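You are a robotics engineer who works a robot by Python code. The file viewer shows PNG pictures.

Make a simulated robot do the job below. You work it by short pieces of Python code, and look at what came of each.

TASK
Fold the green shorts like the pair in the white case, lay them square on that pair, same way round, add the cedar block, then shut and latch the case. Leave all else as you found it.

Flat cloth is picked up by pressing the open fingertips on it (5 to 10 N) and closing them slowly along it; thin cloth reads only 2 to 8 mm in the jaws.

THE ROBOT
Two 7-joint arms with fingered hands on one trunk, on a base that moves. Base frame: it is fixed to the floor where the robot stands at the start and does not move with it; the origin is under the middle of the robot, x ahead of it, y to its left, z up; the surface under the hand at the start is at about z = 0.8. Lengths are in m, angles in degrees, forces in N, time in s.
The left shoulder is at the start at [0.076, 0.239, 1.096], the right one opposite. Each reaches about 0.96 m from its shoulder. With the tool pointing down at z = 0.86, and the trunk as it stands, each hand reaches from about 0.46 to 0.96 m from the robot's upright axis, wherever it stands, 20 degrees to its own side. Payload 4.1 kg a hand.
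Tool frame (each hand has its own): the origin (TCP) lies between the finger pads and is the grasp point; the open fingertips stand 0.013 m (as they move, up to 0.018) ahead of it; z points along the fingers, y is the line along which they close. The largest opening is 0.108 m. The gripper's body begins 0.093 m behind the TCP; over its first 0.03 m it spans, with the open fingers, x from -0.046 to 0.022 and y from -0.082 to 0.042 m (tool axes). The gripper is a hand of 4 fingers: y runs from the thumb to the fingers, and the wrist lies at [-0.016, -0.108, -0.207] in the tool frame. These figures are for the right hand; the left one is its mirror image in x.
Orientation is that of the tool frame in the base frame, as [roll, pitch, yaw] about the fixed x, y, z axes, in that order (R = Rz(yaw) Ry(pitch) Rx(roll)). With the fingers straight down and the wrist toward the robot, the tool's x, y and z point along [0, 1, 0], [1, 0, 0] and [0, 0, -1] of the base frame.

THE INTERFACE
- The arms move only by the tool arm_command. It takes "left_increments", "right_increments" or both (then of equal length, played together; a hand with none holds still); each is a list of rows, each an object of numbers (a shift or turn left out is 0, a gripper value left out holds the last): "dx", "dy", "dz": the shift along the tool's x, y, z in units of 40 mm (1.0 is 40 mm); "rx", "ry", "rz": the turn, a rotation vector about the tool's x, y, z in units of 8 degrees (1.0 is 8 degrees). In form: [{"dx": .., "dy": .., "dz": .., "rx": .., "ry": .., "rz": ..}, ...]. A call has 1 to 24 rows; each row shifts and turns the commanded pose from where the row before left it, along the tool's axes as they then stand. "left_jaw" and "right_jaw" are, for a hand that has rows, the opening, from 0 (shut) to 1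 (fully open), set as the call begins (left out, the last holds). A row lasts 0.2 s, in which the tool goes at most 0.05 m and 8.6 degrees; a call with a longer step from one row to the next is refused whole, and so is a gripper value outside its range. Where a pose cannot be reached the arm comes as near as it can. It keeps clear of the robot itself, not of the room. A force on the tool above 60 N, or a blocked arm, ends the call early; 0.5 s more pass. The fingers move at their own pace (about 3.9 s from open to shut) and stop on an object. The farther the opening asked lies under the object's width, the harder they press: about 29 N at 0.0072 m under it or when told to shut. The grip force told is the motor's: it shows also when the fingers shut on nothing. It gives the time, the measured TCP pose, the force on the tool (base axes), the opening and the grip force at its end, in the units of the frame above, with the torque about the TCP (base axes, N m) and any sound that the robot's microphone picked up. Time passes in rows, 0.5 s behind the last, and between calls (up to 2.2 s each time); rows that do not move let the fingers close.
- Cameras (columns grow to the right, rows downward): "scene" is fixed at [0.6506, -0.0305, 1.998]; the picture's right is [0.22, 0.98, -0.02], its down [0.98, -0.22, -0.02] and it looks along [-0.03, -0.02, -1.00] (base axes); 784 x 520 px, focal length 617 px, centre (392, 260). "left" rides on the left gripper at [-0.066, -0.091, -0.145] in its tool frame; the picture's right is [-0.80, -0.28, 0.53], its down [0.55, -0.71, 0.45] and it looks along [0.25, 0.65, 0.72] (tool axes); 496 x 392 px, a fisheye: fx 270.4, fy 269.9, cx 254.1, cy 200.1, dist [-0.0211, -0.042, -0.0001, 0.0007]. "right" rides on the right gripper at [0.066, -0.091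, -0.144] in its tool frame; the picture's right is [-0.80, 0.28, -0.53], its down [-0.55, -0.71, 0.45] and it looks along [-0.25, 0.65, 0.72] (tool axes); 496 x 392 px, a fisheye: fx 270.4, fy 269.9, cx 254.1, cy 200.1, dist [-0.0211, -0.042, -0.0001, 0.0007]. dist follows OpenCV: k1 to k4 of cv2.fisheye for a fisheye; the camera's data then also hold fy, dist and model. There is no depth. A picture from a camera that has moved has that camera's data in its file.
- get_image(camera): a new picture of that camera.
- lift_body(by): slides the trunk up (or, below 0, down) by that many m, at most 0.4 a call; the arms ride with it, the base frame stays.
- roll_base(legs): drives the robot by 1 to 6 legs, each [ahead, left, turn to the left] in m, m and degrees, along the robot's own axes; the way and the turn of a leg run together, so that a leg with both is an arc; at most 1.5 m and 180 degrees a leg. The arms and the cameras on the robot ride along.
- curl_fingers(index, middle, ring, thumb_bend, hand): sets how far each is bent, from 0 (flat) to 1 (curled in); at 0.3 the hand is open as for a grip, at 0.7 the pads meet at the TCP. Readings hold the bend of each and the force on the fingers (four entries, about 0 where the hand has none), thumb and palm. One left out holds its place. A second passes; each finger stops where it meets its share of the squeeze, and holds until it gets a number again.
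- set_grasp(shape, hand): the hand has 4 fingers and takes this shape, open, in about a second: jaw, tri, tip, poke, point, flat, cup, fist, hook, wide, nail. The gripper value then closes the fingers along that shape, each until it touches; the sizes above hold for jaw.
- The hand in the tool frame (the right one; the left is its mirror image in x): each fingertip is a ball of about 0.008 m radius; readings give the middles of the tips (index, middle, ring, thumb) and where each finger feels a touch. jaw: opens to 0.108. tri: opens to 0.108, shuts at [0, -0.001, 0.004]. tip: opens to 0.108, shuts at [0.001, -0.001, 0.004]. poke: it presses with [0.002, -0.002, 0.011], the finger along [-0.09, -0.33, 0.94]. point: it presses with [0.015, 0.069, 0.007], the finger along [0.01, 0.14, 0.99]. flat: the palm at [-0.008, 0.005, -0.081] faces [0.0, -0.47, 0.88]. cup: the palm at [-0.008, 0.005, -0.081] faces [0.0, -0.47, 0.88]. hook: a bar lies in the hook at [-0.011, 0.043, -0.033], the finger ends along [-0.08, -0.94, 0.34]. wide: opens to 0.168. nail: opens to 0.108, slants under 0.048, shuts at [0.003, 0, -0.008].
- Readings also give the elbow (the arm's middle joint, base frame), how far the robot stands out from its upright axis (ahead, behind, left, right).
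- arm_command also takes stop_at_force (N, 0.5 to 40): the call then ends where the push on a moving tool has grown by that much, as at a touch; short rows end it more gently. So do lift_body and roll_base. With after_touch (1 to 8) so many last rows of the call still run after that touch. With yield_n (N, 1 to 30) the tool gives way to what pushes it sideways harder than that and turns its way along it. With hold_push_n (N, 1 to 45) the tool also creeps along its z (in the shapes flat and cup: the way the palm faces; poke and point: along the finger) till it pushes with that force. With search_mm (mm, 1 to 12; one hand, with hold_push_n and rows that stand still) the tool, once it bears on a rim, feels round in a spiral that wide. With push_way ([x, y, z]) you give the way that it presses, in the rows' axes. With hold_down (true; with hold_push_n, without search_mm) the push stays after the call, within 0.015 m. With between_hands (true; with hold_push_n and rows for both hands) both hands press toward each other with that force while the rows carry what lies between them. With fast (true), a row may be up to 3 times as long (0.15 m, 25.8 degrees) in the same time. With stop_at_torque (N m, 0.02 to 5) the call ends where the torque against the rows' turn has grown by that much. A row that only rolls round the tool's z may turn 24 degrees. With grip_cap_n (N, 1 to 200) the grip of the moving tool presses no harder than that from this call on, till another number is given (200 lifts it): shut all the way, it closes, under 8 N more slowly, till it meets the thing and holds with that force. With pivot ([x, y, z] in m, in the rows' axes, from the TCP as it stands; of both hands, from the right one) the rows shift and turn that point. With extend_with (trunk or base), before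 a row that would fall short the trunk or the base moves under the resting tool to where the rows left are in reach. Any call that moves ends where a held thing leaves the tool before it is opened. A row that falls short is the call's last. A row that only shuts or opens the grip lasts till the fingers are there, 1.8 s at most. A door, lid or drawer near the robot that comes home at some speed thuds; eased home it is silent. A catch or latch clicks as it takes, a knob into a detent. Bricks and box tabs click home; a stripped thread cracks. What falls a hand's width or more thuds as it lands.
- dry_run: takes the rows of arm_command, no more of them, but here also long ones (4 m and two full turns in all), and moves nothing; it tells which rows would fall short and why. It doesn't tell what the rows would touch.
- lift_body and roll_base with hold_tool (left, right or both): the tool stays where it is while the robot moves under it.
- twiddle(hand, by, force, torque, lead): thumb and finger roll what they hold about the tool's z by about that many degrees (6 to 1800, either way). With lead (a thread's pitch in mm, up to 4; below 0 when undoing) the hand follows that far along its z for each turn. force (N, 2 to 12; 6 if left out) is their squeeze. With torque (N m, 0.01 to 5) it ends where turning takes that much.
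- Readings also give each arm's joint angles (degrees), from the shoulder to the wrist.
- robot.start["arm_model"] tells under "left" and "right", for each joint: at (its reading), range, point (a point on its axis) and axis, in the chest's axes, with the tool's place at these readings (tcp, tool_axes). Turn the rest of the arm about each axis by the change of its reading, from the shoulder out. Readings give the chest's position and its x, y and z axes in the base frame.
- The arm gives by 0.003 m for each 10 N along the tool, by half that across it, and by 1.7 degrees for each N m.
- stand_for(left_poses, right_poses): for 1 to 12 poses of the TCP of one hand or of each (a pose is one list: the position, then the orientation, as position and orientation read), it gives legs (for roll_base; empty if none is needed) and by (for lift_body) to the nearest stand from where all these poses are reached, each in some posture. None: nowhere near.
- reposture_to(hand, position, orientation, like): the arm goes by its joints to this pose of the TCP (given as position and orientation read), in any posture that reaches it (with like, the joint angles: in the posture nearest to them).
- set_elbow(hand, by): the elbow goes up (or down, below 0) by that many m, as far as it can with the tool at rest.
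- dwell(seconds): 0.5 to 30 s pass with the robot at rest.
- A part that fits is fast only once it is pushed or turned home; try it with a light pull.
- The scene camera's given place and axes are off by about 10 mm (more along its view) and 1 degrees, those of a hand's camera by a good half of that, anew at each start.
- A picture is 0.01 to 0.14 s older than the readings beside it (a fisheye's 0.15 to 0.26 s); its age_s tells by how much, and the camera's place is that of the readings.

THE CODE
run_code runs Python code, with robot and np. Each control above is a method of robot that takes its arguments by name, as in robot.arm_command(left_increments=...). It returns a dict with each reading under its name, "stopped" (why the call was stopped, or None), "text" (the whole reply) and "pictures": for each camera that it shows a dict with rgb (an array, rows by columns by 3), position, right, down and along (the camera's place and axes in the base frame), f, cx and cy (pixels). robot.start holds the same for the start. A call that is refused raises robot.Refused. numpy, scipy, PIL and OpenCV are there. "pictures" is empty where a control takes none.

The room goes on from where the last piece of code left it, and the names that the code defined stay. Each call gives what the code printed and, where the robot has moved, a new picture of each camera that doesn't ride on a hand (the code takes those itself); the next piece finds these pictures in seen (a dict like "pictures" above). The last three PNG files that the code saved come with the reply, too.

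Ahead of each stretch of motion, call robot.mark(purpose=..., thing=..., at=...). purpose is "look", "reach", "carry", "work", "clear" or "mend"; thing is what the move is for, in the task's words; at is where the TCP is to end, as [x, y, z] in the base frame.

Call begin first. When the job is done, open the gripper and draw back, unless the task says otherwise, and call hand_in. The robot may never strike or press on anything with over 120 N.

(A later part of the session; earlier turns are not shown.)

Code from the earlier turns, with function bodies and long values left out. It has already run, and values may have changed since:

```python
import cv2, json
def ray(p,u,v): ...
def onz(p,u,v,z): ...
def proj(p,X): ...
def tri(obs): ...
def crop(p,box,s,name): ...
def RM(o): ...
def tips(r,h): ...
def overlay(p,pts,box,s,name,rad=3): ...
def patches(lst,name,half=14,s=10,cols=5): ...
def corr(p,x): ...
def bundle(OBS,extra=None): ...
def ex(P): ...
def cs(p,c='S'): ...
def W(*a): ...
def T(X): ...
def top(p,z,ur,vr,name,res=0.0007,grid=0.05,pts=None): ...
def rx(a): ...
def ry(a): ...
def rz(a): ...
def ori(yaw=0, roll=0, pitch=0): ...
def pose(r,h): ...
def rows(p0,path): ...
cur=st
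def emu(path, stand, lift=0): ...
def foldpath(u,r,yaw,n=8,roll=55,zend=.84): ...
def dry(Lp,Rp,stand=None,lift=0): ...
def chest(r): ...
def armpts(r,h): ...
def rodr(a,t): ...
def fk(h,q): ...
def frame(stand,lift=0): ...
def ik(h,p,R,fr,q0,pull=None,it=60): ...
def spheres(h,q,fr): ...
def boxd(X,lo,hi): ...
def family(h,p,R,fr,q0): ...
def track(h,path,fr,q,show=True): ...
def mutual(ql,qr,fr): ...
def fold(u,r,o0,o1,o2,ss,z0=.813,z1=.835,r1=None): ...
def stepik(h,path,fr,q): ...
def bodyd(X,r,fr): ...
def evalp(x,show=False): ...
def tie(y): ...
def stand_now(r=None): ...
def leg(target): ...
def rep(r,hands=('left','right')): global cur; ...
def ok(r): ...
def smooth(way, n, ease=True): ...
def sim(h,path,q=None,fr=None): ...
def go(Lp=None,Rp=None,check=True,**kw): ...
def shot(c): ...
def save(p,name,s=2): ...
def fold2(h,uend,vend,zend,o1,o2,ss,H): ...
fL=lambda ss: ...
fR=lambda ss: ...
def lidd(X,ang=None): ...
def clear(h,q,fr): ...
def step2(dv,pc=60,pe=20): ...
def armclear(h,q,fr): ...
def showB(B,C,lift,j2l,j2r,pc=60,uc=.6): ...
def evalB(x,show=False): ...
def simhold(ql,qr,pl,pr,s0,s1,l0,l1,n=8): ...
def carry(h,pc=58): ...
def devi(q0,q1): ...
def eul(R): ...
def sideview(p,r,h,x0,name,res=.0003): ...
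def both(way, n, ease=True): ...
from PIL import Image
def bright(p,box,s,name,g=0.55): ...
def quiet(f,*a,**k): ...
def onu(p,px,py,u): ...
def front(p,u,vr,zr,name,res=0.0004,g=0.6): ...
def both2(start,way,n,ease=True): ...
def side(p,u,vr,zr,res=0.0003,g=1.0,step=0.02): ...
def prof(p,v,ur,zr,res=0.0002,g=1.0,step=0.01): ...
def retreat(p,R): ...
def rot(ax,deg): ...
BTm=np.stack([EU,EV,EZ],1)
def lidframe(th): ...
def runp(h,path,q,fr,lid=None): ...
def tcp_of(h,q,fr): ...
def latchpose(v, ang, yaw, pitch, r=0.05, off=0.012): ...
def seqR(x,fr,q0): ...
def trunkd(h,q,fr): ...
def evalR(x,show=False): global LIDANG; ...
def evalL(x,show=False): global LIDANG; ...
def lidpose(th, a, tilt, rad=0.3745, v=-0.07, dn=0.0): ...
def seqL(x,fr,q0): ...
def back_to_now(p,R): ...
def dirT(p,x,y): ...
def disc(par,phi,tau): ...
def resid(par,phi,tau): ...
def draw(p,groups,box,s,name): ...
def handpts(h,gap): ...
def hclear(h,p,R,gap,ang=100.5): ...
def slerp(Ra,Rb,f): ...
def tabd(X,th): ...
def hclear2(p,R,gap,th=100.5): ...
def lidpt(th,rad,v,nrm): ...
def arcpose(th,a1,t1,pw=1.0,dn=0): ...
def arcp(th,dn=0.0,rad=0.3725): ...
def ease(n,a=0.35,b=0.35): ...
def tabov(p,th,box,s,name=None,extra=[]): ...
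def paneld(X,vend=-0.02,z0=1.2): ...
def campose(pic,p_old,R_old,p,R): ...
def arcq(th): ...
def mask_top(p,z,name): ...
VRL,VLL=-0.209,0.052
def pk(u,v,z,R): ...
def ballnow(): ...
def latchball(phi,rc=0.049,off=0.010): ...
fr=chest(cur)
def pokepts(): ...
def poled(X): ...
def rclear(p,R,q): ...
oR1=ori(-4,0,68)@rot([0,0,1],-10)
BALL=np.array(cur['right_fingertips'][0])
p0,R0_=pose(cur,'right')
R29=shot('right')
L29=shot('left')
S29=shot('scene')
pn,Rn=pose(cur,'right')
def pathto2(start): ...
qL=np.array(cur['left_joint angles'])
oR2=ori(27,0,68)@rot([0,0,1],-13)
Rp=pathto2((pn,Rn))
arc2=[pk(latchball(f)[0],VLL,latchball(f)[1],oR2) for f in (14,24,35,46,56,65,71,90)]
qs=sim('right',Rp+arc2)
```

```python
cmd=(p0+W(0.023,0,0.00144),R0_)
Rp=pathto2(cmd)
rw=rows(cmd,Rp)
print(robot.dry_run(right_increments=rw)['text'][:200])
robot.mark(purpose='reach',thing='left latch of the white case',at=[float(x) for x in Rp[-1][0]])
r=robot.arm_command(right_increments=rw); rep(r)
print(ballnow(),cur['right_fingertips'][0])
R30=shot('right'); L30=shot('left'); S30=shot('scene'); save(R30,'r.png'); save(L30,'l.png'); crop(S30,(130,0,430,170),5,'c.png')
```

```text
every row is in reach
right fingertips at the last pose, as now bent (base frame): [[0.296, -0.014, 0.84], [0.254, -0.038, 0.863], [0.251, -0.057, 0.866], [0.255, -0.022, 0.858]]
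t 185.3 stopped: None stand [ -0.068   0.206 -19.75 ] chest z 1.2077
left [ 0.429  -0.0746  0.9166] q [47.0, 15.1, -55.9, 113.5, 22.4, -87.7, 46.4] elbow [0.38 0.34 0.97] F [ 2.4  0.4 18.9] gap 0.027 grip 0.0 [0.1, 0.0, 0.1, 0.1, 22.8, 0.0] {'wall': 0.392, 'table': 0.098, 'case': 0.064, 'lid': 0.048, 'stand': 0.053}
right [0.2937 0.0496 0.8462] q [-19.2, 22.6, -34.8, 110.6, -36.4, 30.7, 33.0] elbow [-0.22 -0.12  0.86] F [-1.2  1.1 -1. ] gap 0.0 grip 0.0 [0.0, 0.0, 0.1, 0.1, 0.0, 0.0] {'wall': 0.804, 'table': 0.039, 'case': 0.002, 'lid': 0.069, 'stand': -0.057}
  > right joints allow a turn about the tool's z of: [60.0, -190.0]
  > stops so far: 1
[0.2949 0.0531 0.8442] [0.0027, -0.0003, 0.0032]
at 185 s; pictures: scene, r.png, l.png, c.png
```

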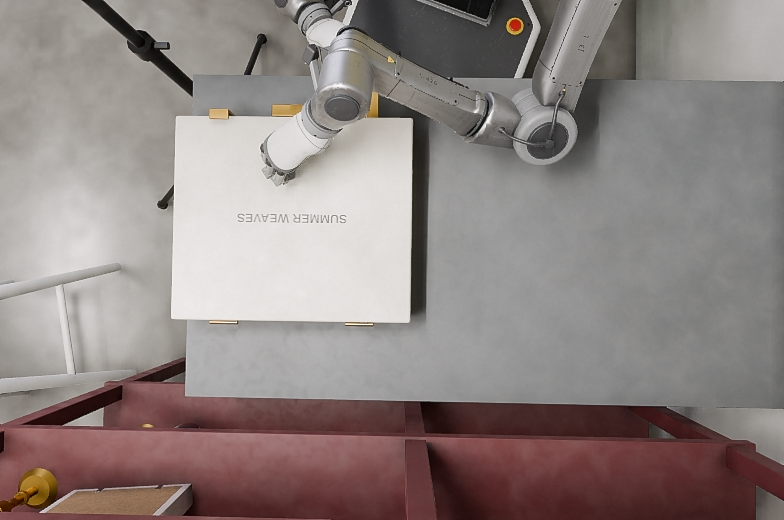

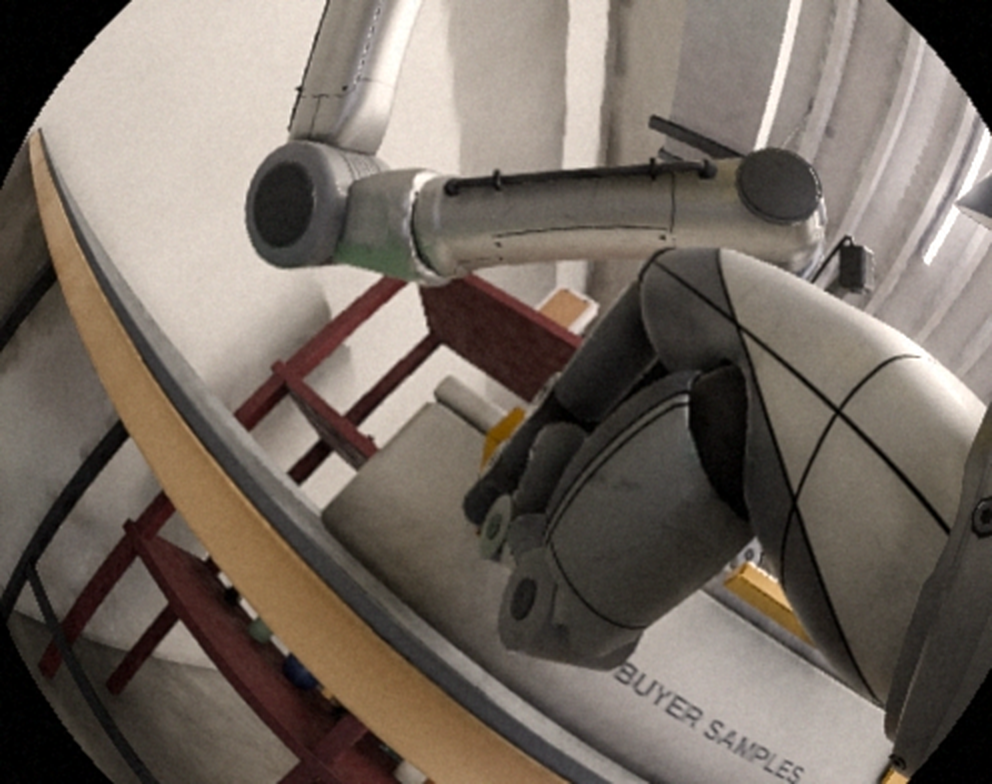

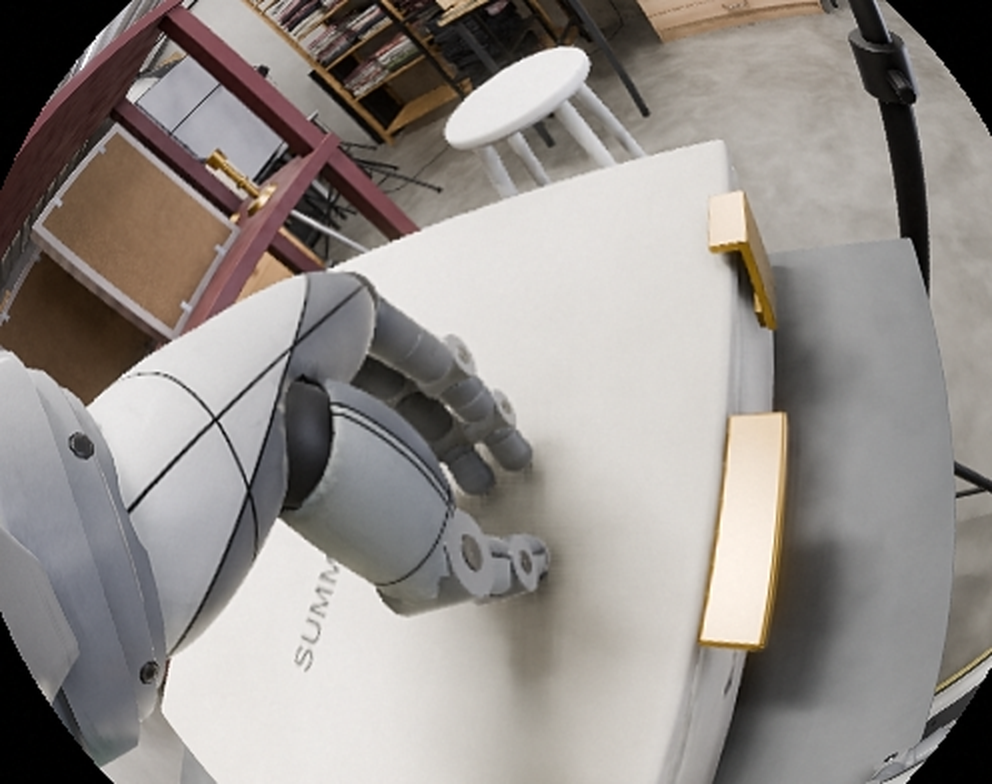

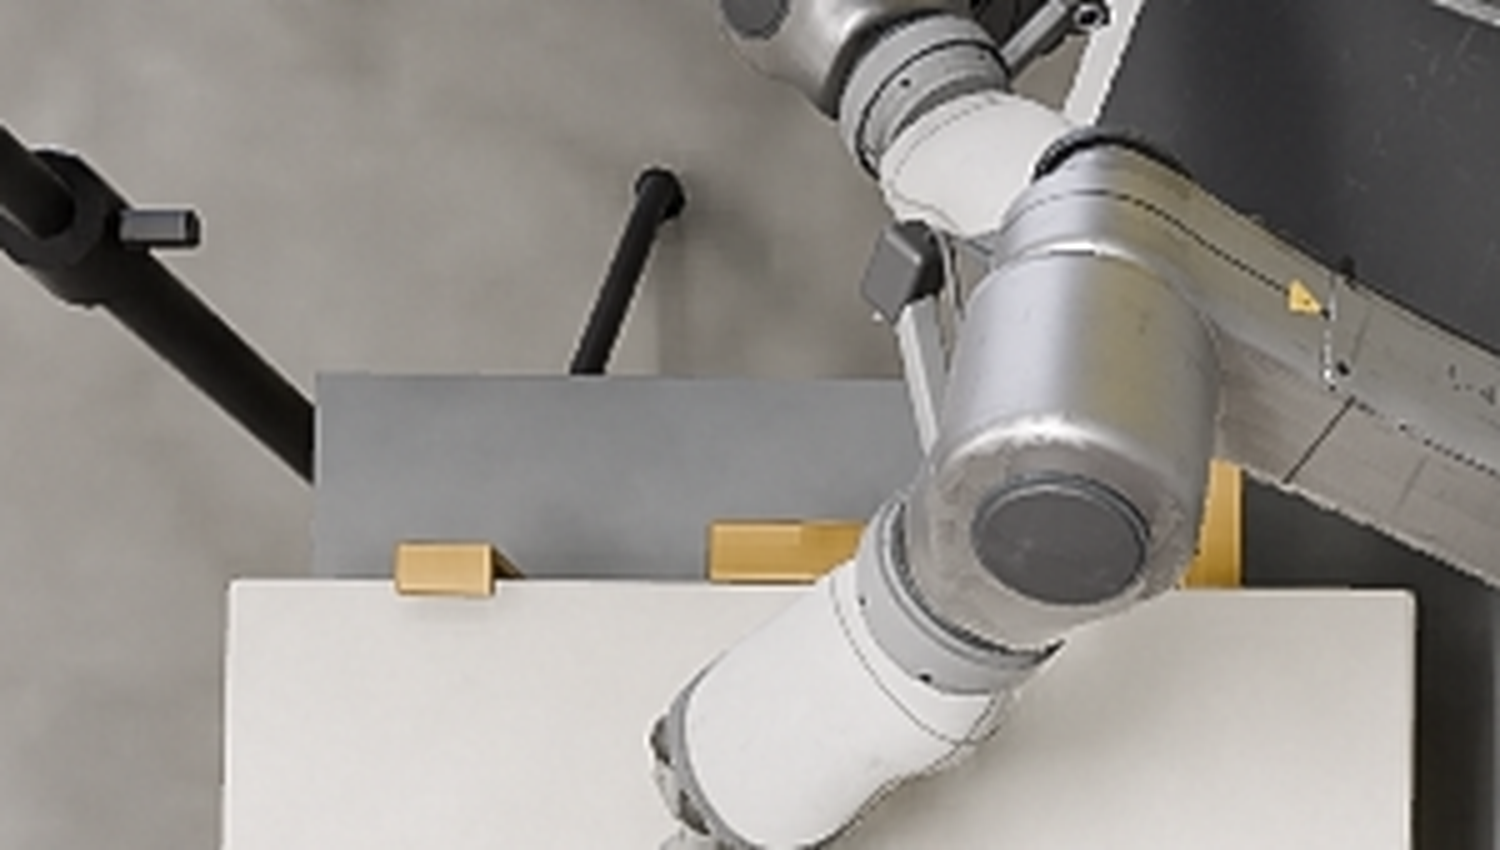

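```python
BALL=np.array(cur['right_fingertips'][0])
Rp=[pk(latchball(f)[0],VLL,latchball(f)[1],oR2) for f in (13,24,35,46,56,65,72)]
robot.mark(purpose='work',thing='left latch of the white case',at=[float(x) for x in pk(latchball(90)[0],VLL,latchball(90)[1],oR2)[0]])
r=go(None,Rp); print(ballnow())
R31=shot('right'); save(R31,'r0.png')
if r is not None and r['stopped'] is None and np.linalg.norm(cur['right_ft_force'])<8:
    p0,R0_=pose(cur,'right'); D_=0.3483-ballnow()[0]
    ds=[D_*f for f in (0.18,0.35,0.48,0.61,0.74,0.87,1.0)]
    Rp=[(p0+W(d,0,min(d,0.012)*0.2),R0_) for d in ds]
    r=go(None,Rp,stop_at_force=20); cmd=Rp[-1]
    print(ballnow(),cur['right_fingertips'][0])
    R32=shot('right'); S32=shot('scene'); save(R32,'r.png'); crop(S32,(130,0,430,170),5,'c.png')
```

```text
t 187.1 stopped: None stand [ -0.068   0.206 -19.75 ] chest z 1.2077
left [ 0.429  -0.0748  0.917 ] q [47.0, 15.1, -55.9, 113.5, 22.5, -87.8, 46.4] elbow [0.38 0.34 0.97] F [ 2.7 -0.  19.6] gap 0.0257 grip 0.1 [0.0, 0.0, 0.0, 0.0, 23.6, 0.0] {'wall': 0.393, 'table': 0.098, 'case': 0.063, 'lid': 0.048, 'stand': 0.053}
right [0.3226 0.0489 0.8968] q [-13.2, 25.3, -36.7, 116.5, -37.7, 21.3, 39.5] elbow [-0.19 -0.15  0.86] F [-1.   1.2 -2.2] gap 0.0 grip 0.1 [0.9, 0.0, 0.2, 0.0, 0.0, 0.1] {'wall': 0.805, 'table': 0.075, 'case': 0.031, 'lid': 0.046, 'stand': -0.056}
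  > right joints allow a turn about the tool's z of: [60.0, -230.0]
  > stops so far: 1
[0.3256 0.0537 0.8963]
t 189.1 stopped: None stand [ -0.068   0.206 -19.75 ] chest z 1.2077
left [ 0.4291 -0.0738  0.9163] q [46.9, 15.2, -55.9, 113.4, 22.4, -87.5, 46.2] elbow [0.38 0.34 0.97] F [ 5.1  1.  20.1] gap 0.0276 grip 0.1 [0.0, 0.0, 0.0, 0.0, 30.1, 0.0] {'wall': 0.392, 'table': 0.098, 'case': 0.063, 'lid': 0.048, 'stand': 0.054}
right [0.342  0.0491 0.9008] q [-9.9, 24.8, -37.2, 115.2, -37.4, 19.6, 40.5] elbow [-0.17 -0.16  0.85] F [-12.1   4.   -0.6] gap 0.0 grip 0.0 [12.2, 0.1, 0.0, 0.0, 0.0, 0.1] {'wall': 0.804, 'table': 0.07, 'case': 0.033, 'lid': 0.032, 'stand': -0.056}
  > right joints allow a turn about the tool's z of: [60.0, -240.0]
  > heard: click
  > stops so far: 1
[0.3404 0.051  0.8955] [0.0035, -0.0044, 0.0015]
at 189 s; pictures: scene, r0.png, r.png, c.png
```

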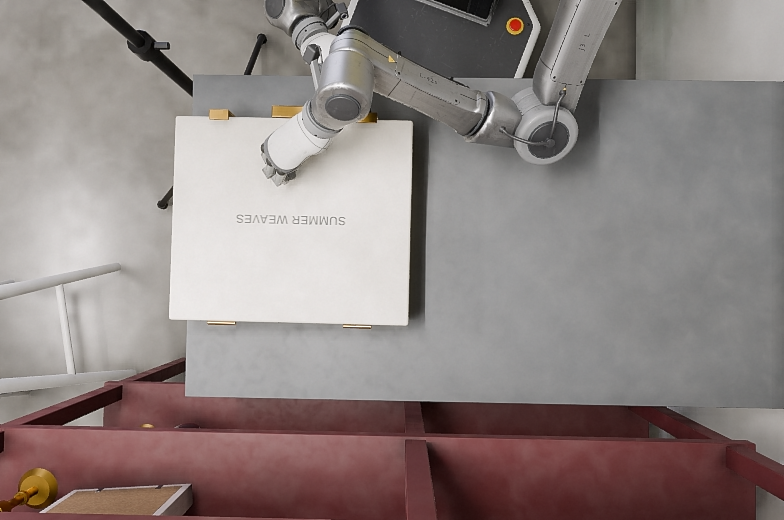

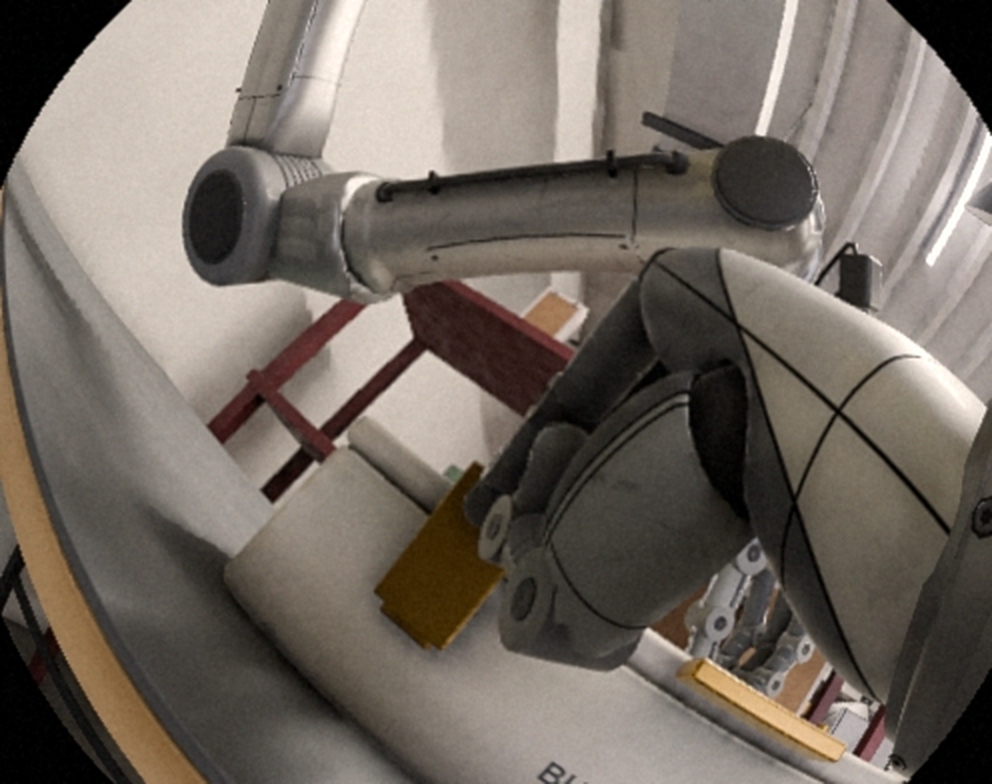

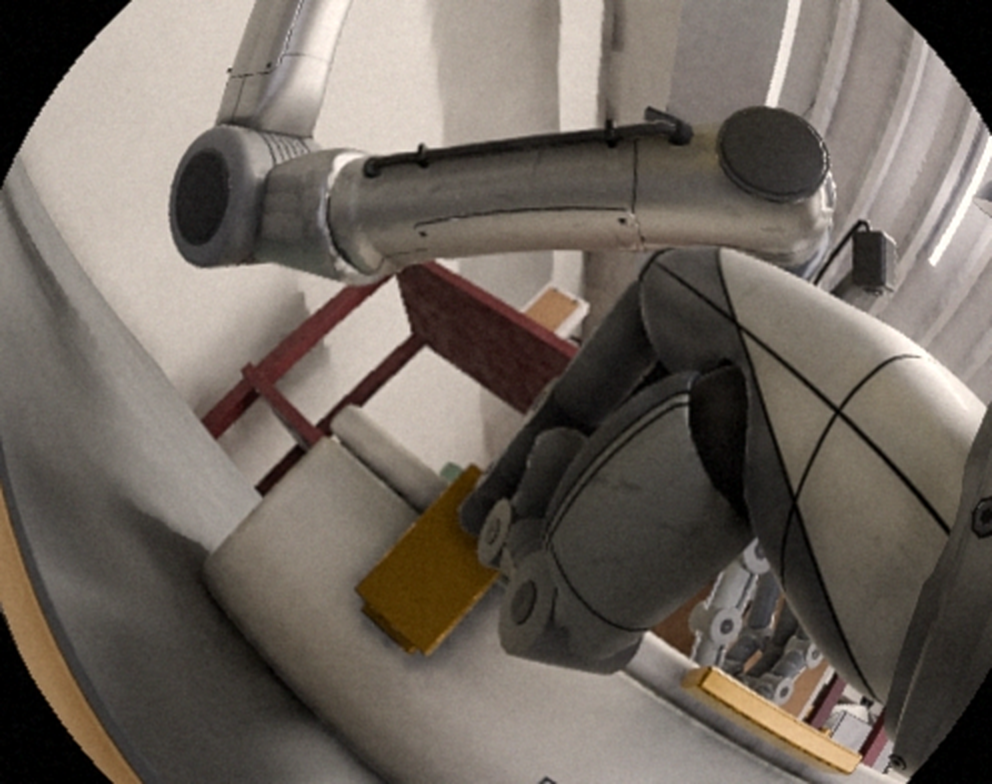

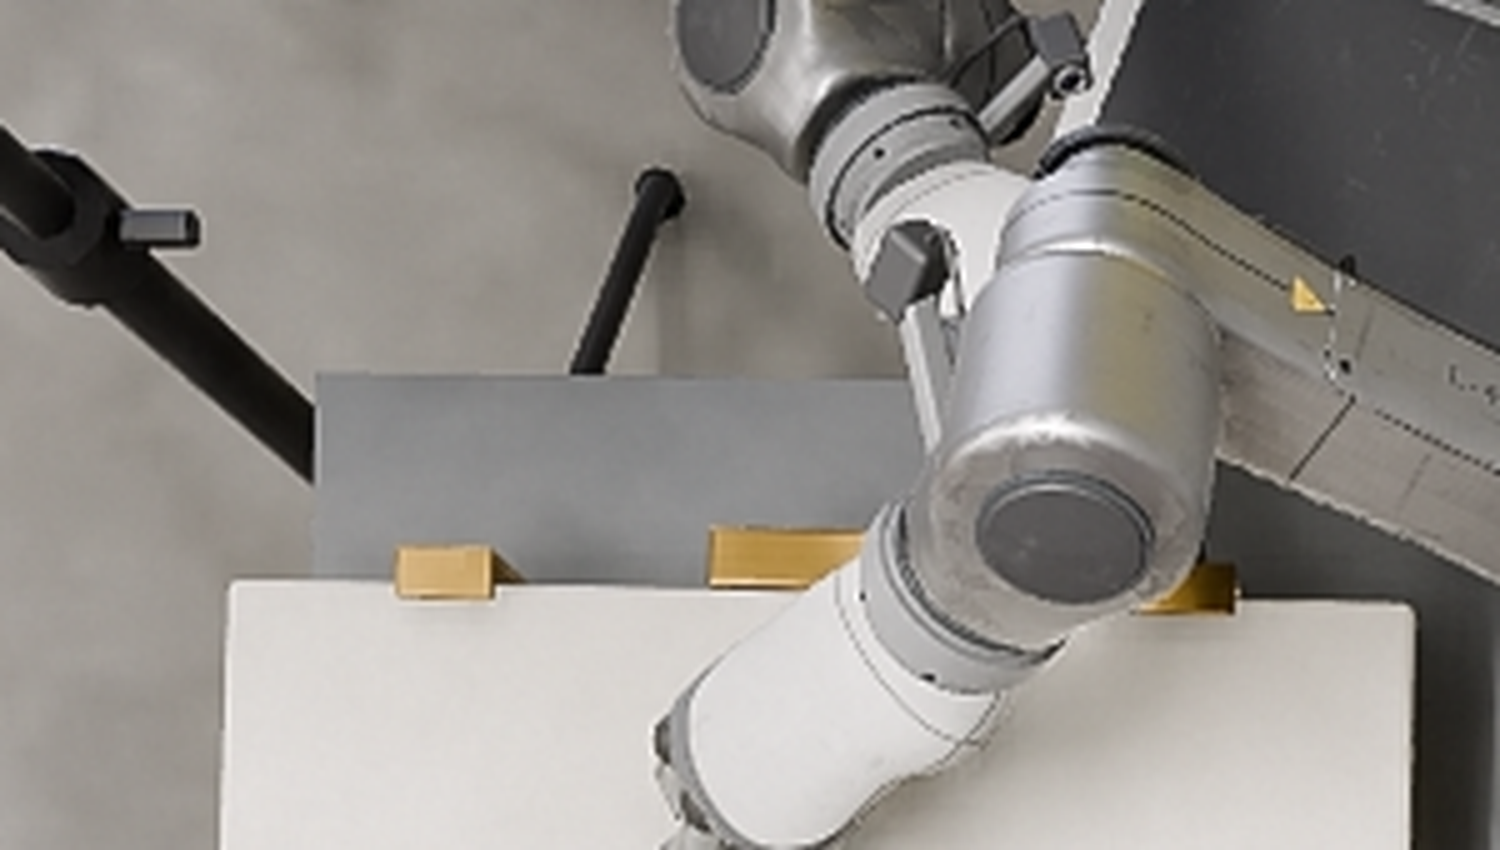

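```python
pL,RL=pose(cur,'left'); pR,RR=pose(cur,'right')
endL=(W(0.47,0.25,1.03),ori(-30,0,15)); endR=(W(0.235,-0.03,0.945),ori(18,0,62)@rot([0,0,1],-10))
Lp=list(smooth([(pL,RL),(pL+W(0.001,0.006,0.045),RL),(W(0.44,0.05,1.015),ori(-47,0,8)),endL],14))
Rp=list(smooth([(pR,RR),(pR+W(-0.035,-0.018,0.006),RR),endR],10)); Rp=Rp+[Rp[-1]]*4
qa=sim('left',Lp); qb=sim('right',Rp); fr=chest(cur)
print([mutual(a,b,fr) for a,b in zip(qa,qb)]); print(rclear(*Rp[-1],qb[-1]))
X=(endR[0]+handpts('right',0.108)@endR[1].T)@BTm; print('open right hand: table %.3f case %.3f pole %.3f'%(boxd(X,(0.25,-0.3,0.76),(0.87,0.85,0.8)).min(),boxd(X,(0.328,-0.29,0.8),(0.72,0.135,0.912)).min(),poled(X)))
robot.mark(purpose='clear',thing='white case',at=[float(x) for x in endL[0]])
r=go(Lp[:4],Rp[:4])
if r is not None and r['stopped'] is None:
    r=go(Lp[4:],Rp[4:],left_jaw=1.0)
    if r is not None and r['stopped'] is None:
        r=robot.set_grasp(shape='jaw',hand='right'); rep(r)
S33=shot('scene'); R33=shot('right'); L33=shot('left')
top(S33,0.905,(0.25,0.76),(-0.33,0.2),'t.png',res=0.0005); save(R33,'r.png'); save(L33,'l.png')
```

```text
sim left end q [  21.   26.  -14.  144.   18. -112.   32.] elbow [0.29 0.49 0.9 ] err 0.0707 {'wall': 0.257, 'table': 0.033, 'case': 0.078, 'lid': 0.062, 'stand': 0.028}
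sim right end q [-29.  36. -28. 135. -37.  12.  45.] elbow [-0.31 -0.17  0.92] err 0.0002 {'wall': 0.808, 'table': 0.075, 'case': 0.035, 'lid': 0.035, 'stand': -0.058}
[np.float64(0.081), np.float64(0.099), np.float64(0.113), np.float64(0.126), np.float64(0.143), np.float64(0.165), np.float64(0.187), np.float64(0.209), np.float64(0.233), np.float64(0.257), np.float64(0.277), np.float64(0.295), np.float64(0.31), np.float64(0.321)]
pole 0.192/0.215 table 0.132 case 0.129 trunk 0.048
open right hand: table 0.088 case 0.094 pole 0.194
t 191.1 stopped: None stand [ -0.068   0.206 -19.75 ] chest z 1.2074
left [ 0.4328 -0.0435  0.9741] q [48.8, 17.4, -51.1, 122.1, 24.5, -96.3, 48.6] elbow [0.4  0.35 0.98] F [ 1.2 -0.2 -2.7] gap 0.0267 grip 0.1 [0.0, 0.0, 0.0, 0.0, 0.0, 0.0] {'wall': 0.394, 'table': 0.112, 'case': 0.122, 'lid': 0.106, 'stand': 0.04}
right [0.3002 0.0248 0.909 ] q [-17.0, 28.3, -33.8, 121.1, -39.0, 20.8, 42.4] elbow [-0.22 -0.16  0.87] F [-0.3  0.4 -1.8] gap 0.0 grip 0.1 [0.0, 0.1, 0.0, 0.0, 0.0, 0.0] {'wall': 0.827, 'table': 0.095, 'case': 0.055, 'lid': 0.073, 'stand': -0.056}
  > left joints allow a turn about the tool's z of: [240.0, -30.0]
  > right joints allow a turn about the tool's z of: [60.0, -170.0]
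  > stops so far: 1
DRY {'left hand would fall short': 'row 6, 7, 8, 9, 10 (row 6: joint 4, 6 at its end (1 is at the shoulder); short by 0.033 m and 3.0 degrees; another posture of the arm reaches the last pose; with extend_with the robot looks for a place from which the rows are in reach)'}
at 191 s; pictures: scene, t.png, r.png, l.png
```

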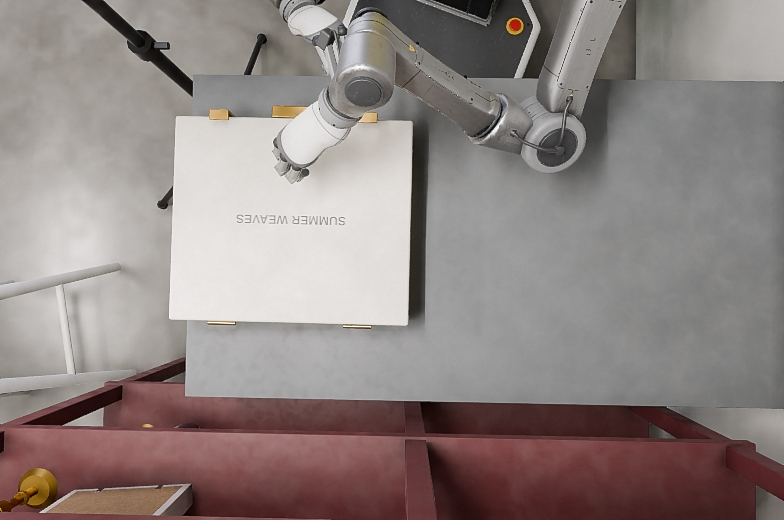

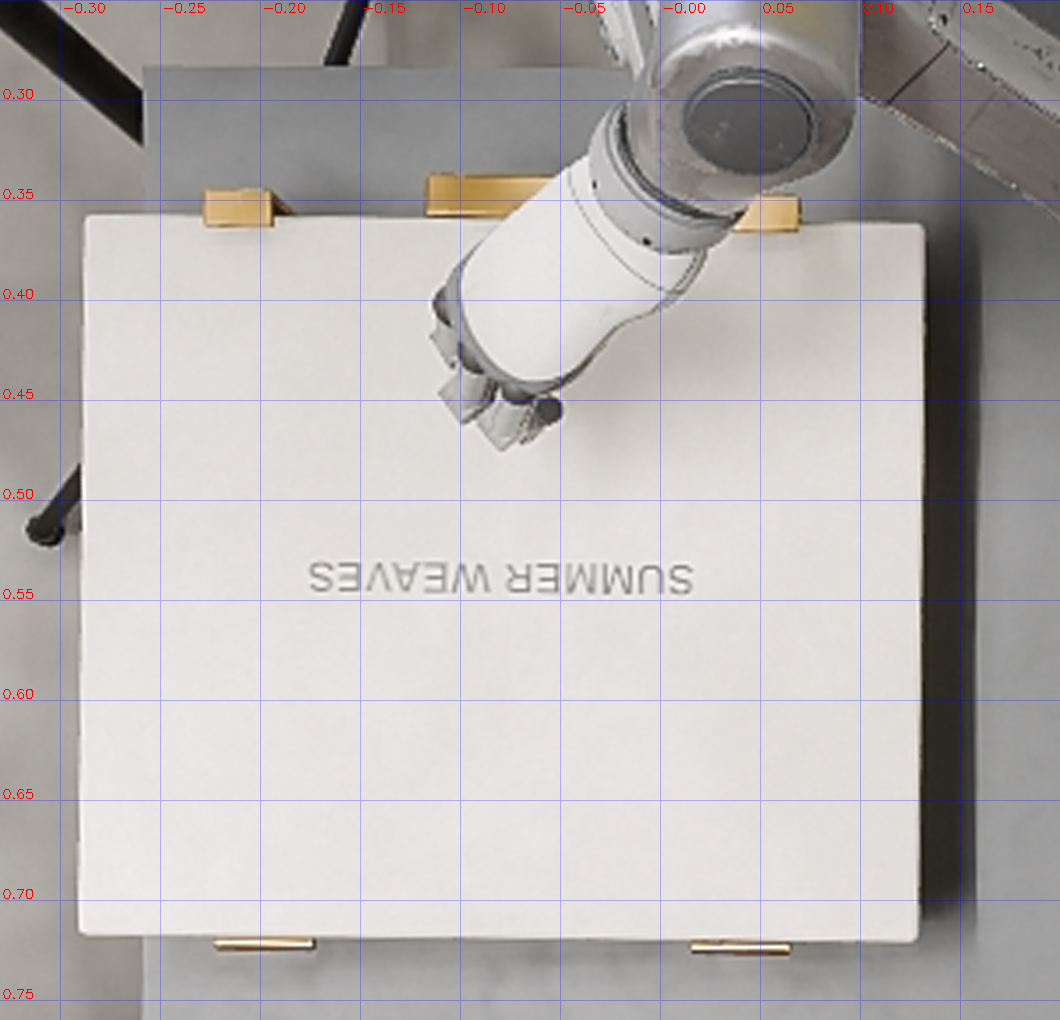

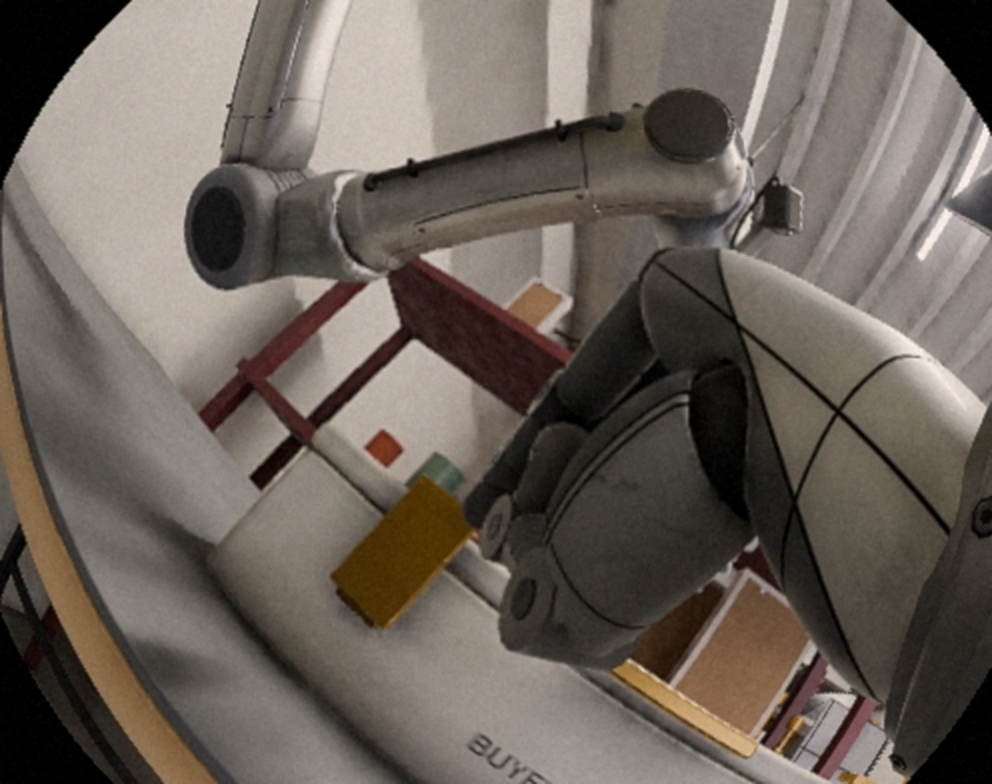

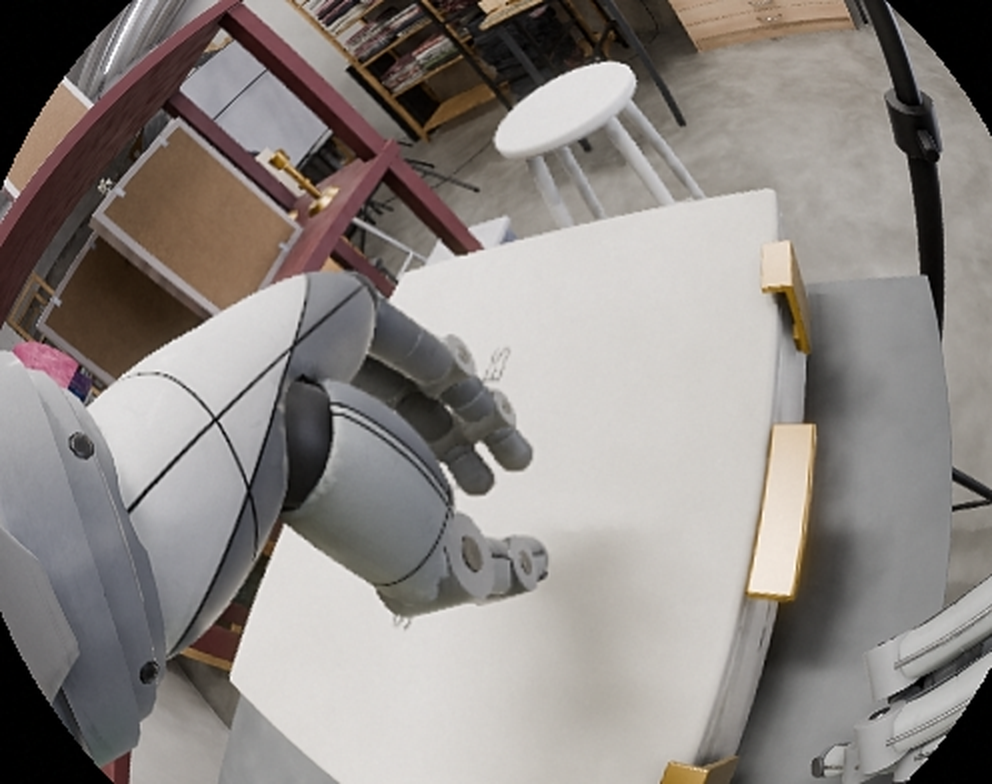

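```python
endL=(W(0.61,0.27,1.02),ori(-20,0,14))
Lp=list(smooth([pose(cur,'left'),(W(0.51,0.09,1.01),ori(-38,0,10)),endL],14))
Rp=list(smooth([pose(cur,'right'),endR],7)); Rp=Rp+[Rp[-1]]*7
qa=sim('left',Lp); qb=sim('right',Rp)
okk=max(q[3] for q in qa)<138 and min(q[5] for q in qa)>-110
print(okk,max(q[3] for q in qa),min(q[5] for q in qa),min(mutual(a,b,fr) for a,b in zip(qa,qb)))
if okk:
    robot.mark(purpose='clear',thing='white case',at=[float(x) for x in endL[0]])
    r=go(Lp,Rp,left_jaw=1.0)
    if r is not None and r['stopped'] is None:
        r=robot.set_grasp(shape='jaw',hand='right'); rep(r)
S34=shot('scene'); R34=shot('right'); L34=shot('left')
top(S34,0.905,(0.25,0.76),(-0.33,0.2),'t.png',res=0.0005); save(R34,'r.png'); save(L34,'l.png')
```

```text
sim left end q [ 28.  47. -20. 132.  26. -90.  48.] elbow [0.35 0.59 0.99] err 0.0 {'wall': 0.189, 'table': 0.112, 'case': 0.123, 'lid': 0.108, 'stand': 0.052}
sim right end q [-29.  35. -27. 135. -39.  12.  46.] elbow [-0.31 -0.17  0.92] err 0.0002 {'wall': 0.832, 'table': 0.098, 'case': 0.06, 'lid': 0.076, 'stand': -0.058}
True 133.91411058223994 -98.76285486441219 0.12
t 195.1 stopped: None stand [ -0.068   0.206 -19.75 ] chest z 1.2075
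left [0.6104 0.269  1.0182] q [27.8, 47.3, -20.5, 132.1, 25.3, -90.5, 48.7] elbow [0.35 0.59 0.99] F [ 0.9  0.7 -2.4] gap 0.1054 grip 0.0 [0.0, 0.0, 0.0, 0.0, 0.0, 0.1] {'wall': 0.188, 'table': 0.123, 'case': 0.214, 'lid': 0.201, 'stand': 0.285}
right [ 0.236  -0.0302  0.9439] q [-29.7, 35.4, -26.6, 134.5, -38.1, 13.4, 45.5] elbow [-0.31 -0.17  0.92] F [-0.1  2.  -1.1] gap 0.0 grip 0.0 [0.0, 0.0, 0.1, 0.1, 0.0, 0.0] {'wall': 0.83, 'table': 0.162, 'case': 0.136, 'lid': 0.148, 'stand': -0.058}
  > left joints allow a turn about the tool's z of: [240.0, -40.0]
  > right joints allow a turn about the tool's z of: [70.0, -130.0]
  > stops so far: 1
t 196.0 stopped: None stand [ -0.068   0.206 -19.75 ] chest z 1.2075
left [0.6105 0.2691 1.0182] q [27.8, 47.3, -20.5, 132.1, 25.3, -90.5, 48.7] elbow [0.35 0.59 0.99] F [ 0.8  0.7 -2.5] gap 0.1054 grip 0.0 [0.0, 0.0, 0.0, 0.0, 0.1, 0.0] {'wall': 0.187, 'table': 0.123, 'case': 0.214, 'lid': 0.202, 'stand': 0.285}
right [ 0.236  -0.0303  0.9443] q [-29.7, 35.4, -26.6, 134.6, -38.1, 13.3, 45.6] elbow [-0.31 -0.17  0.92] F [-0.3  1.9 -1.1] gap 0.1009 grip 0.1 [0.1, 0.0, 0.0, 0.0, 0.0, 0.0] {'wall': 0.83, 'table': 0.163, 'case': 0.137, 'lid': 0.148, 'stand': -0.058}
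  > stops so far: 1
at 196 s; pictures: scene, t.png, r.png, l.png
```

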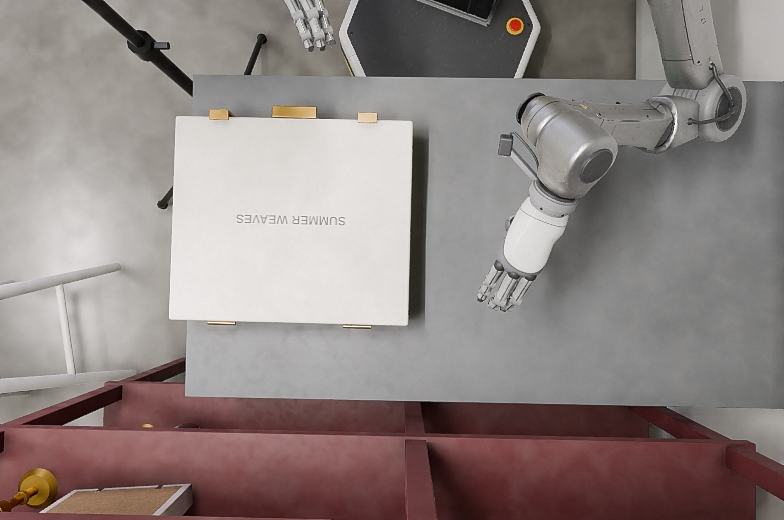

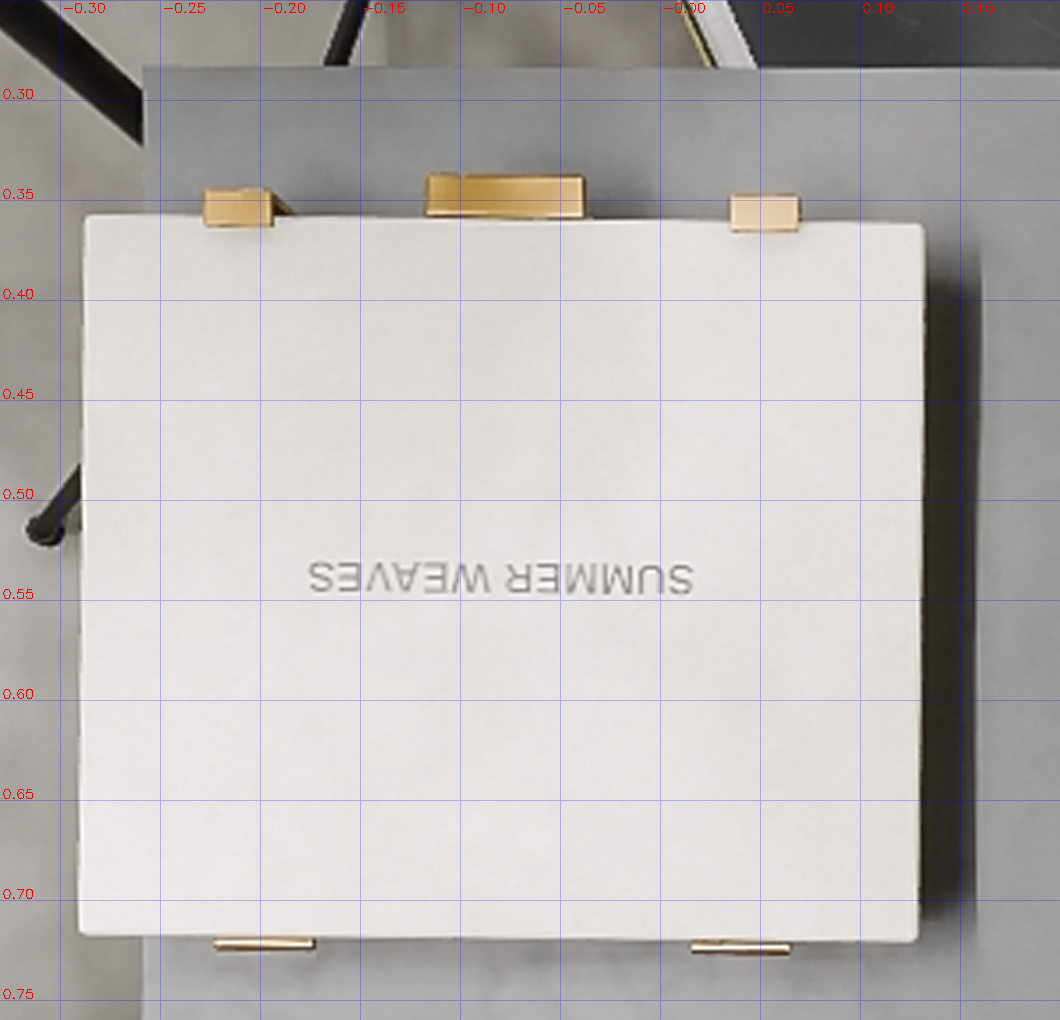

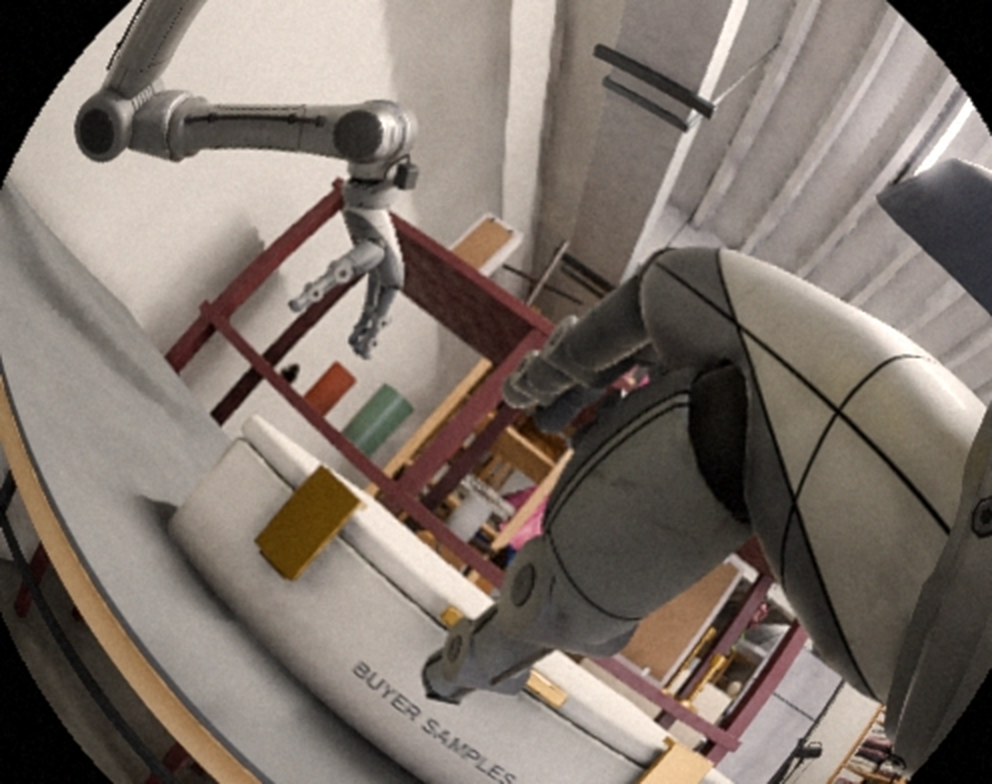

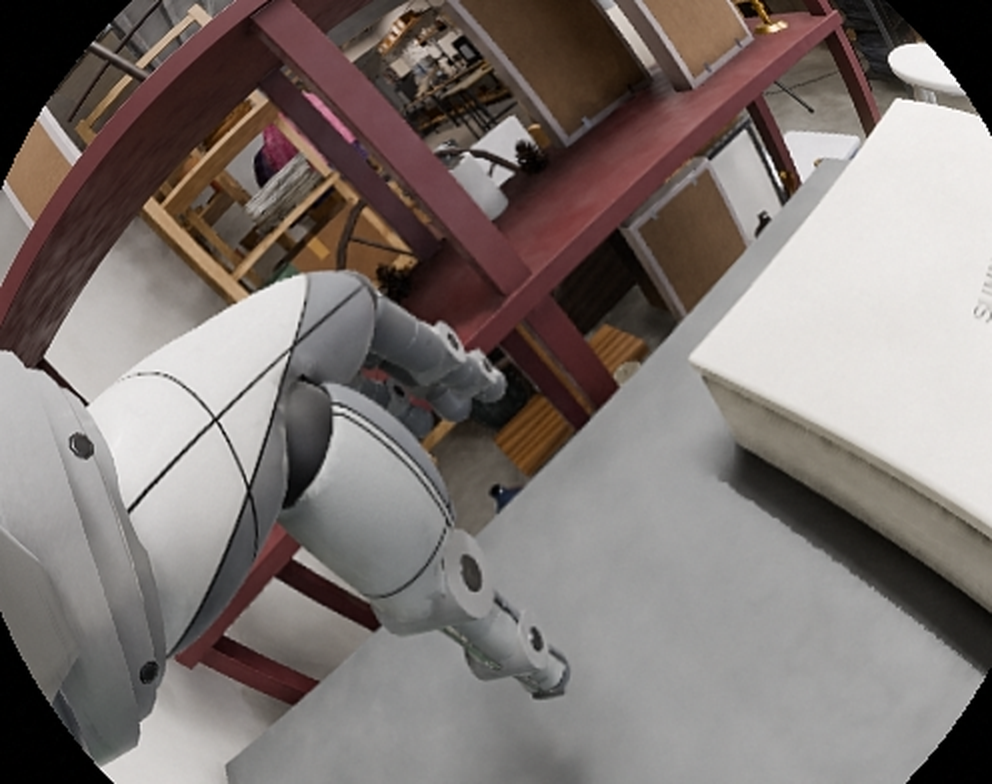

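```python
A_=robot.start['pictures']['scene']['rgb']; B_=S34['rgb']
Image.fromarray(np.vstack([A_,B_])).resize((1176,1560),Image.LANCZOS).save('cmp.png')
def foot(im,box):
    g=im[box[1]:box[3],box[0]:box[2]].astype(float).mean(2); g=cv2.GaussianBlur(g,(0,0),2.5); y,x=np.unravel_index(g.argmin(),g.shape); return x+box[0],y+box[1]
for box in ((145,185,175,235),(240,20,290,62)):
    a=foot(A_,box); b=foot(B_,box); print(a,b,np.round(T(np.array(onz(S34,*b,0.015)))-T(np.array(onz(S34,*a,0.015))),3))
```

```text
(np.int64(170), np.int64(230)) (np.int64(164), np.int64(203)) [-0.087 -0.022  0.   ]
(np.int64(251), np.int64(35)) (np.int64(262), np.int64(40)) [0.016 0.036 0.   ]
at 196 s; pictures: cmp.png
```

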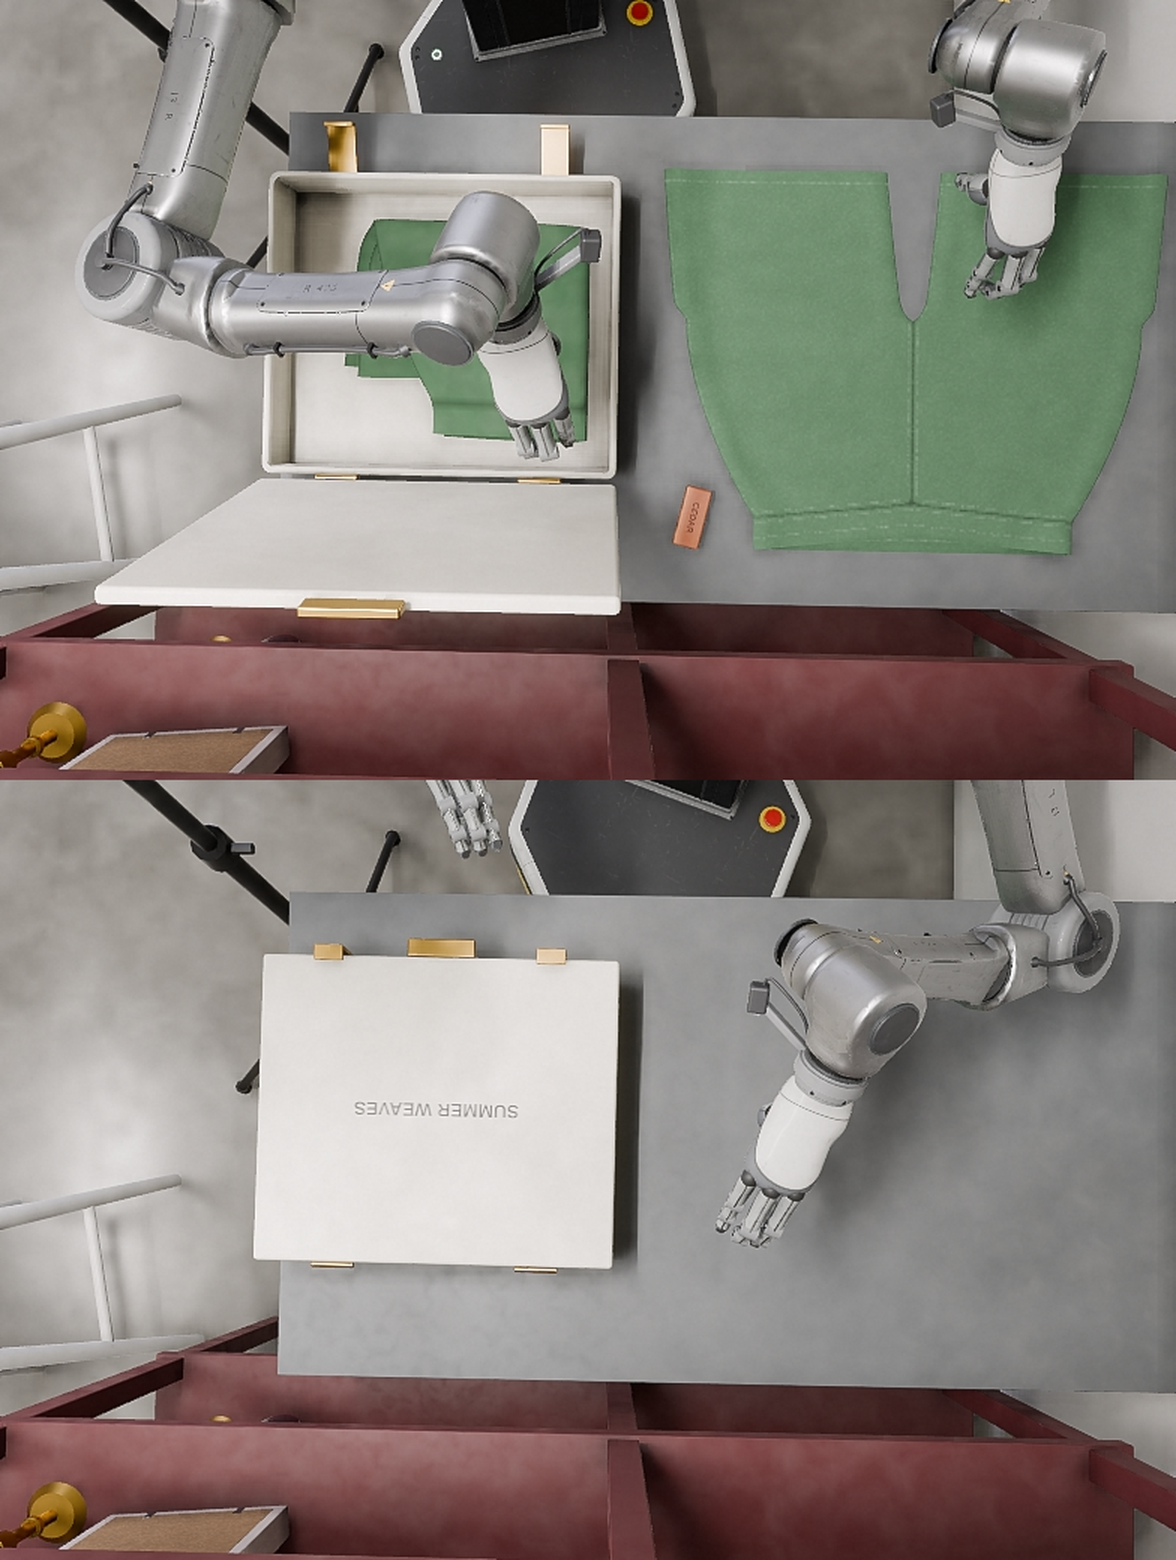

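Request:
hand_in()

```text
Handed in.
```

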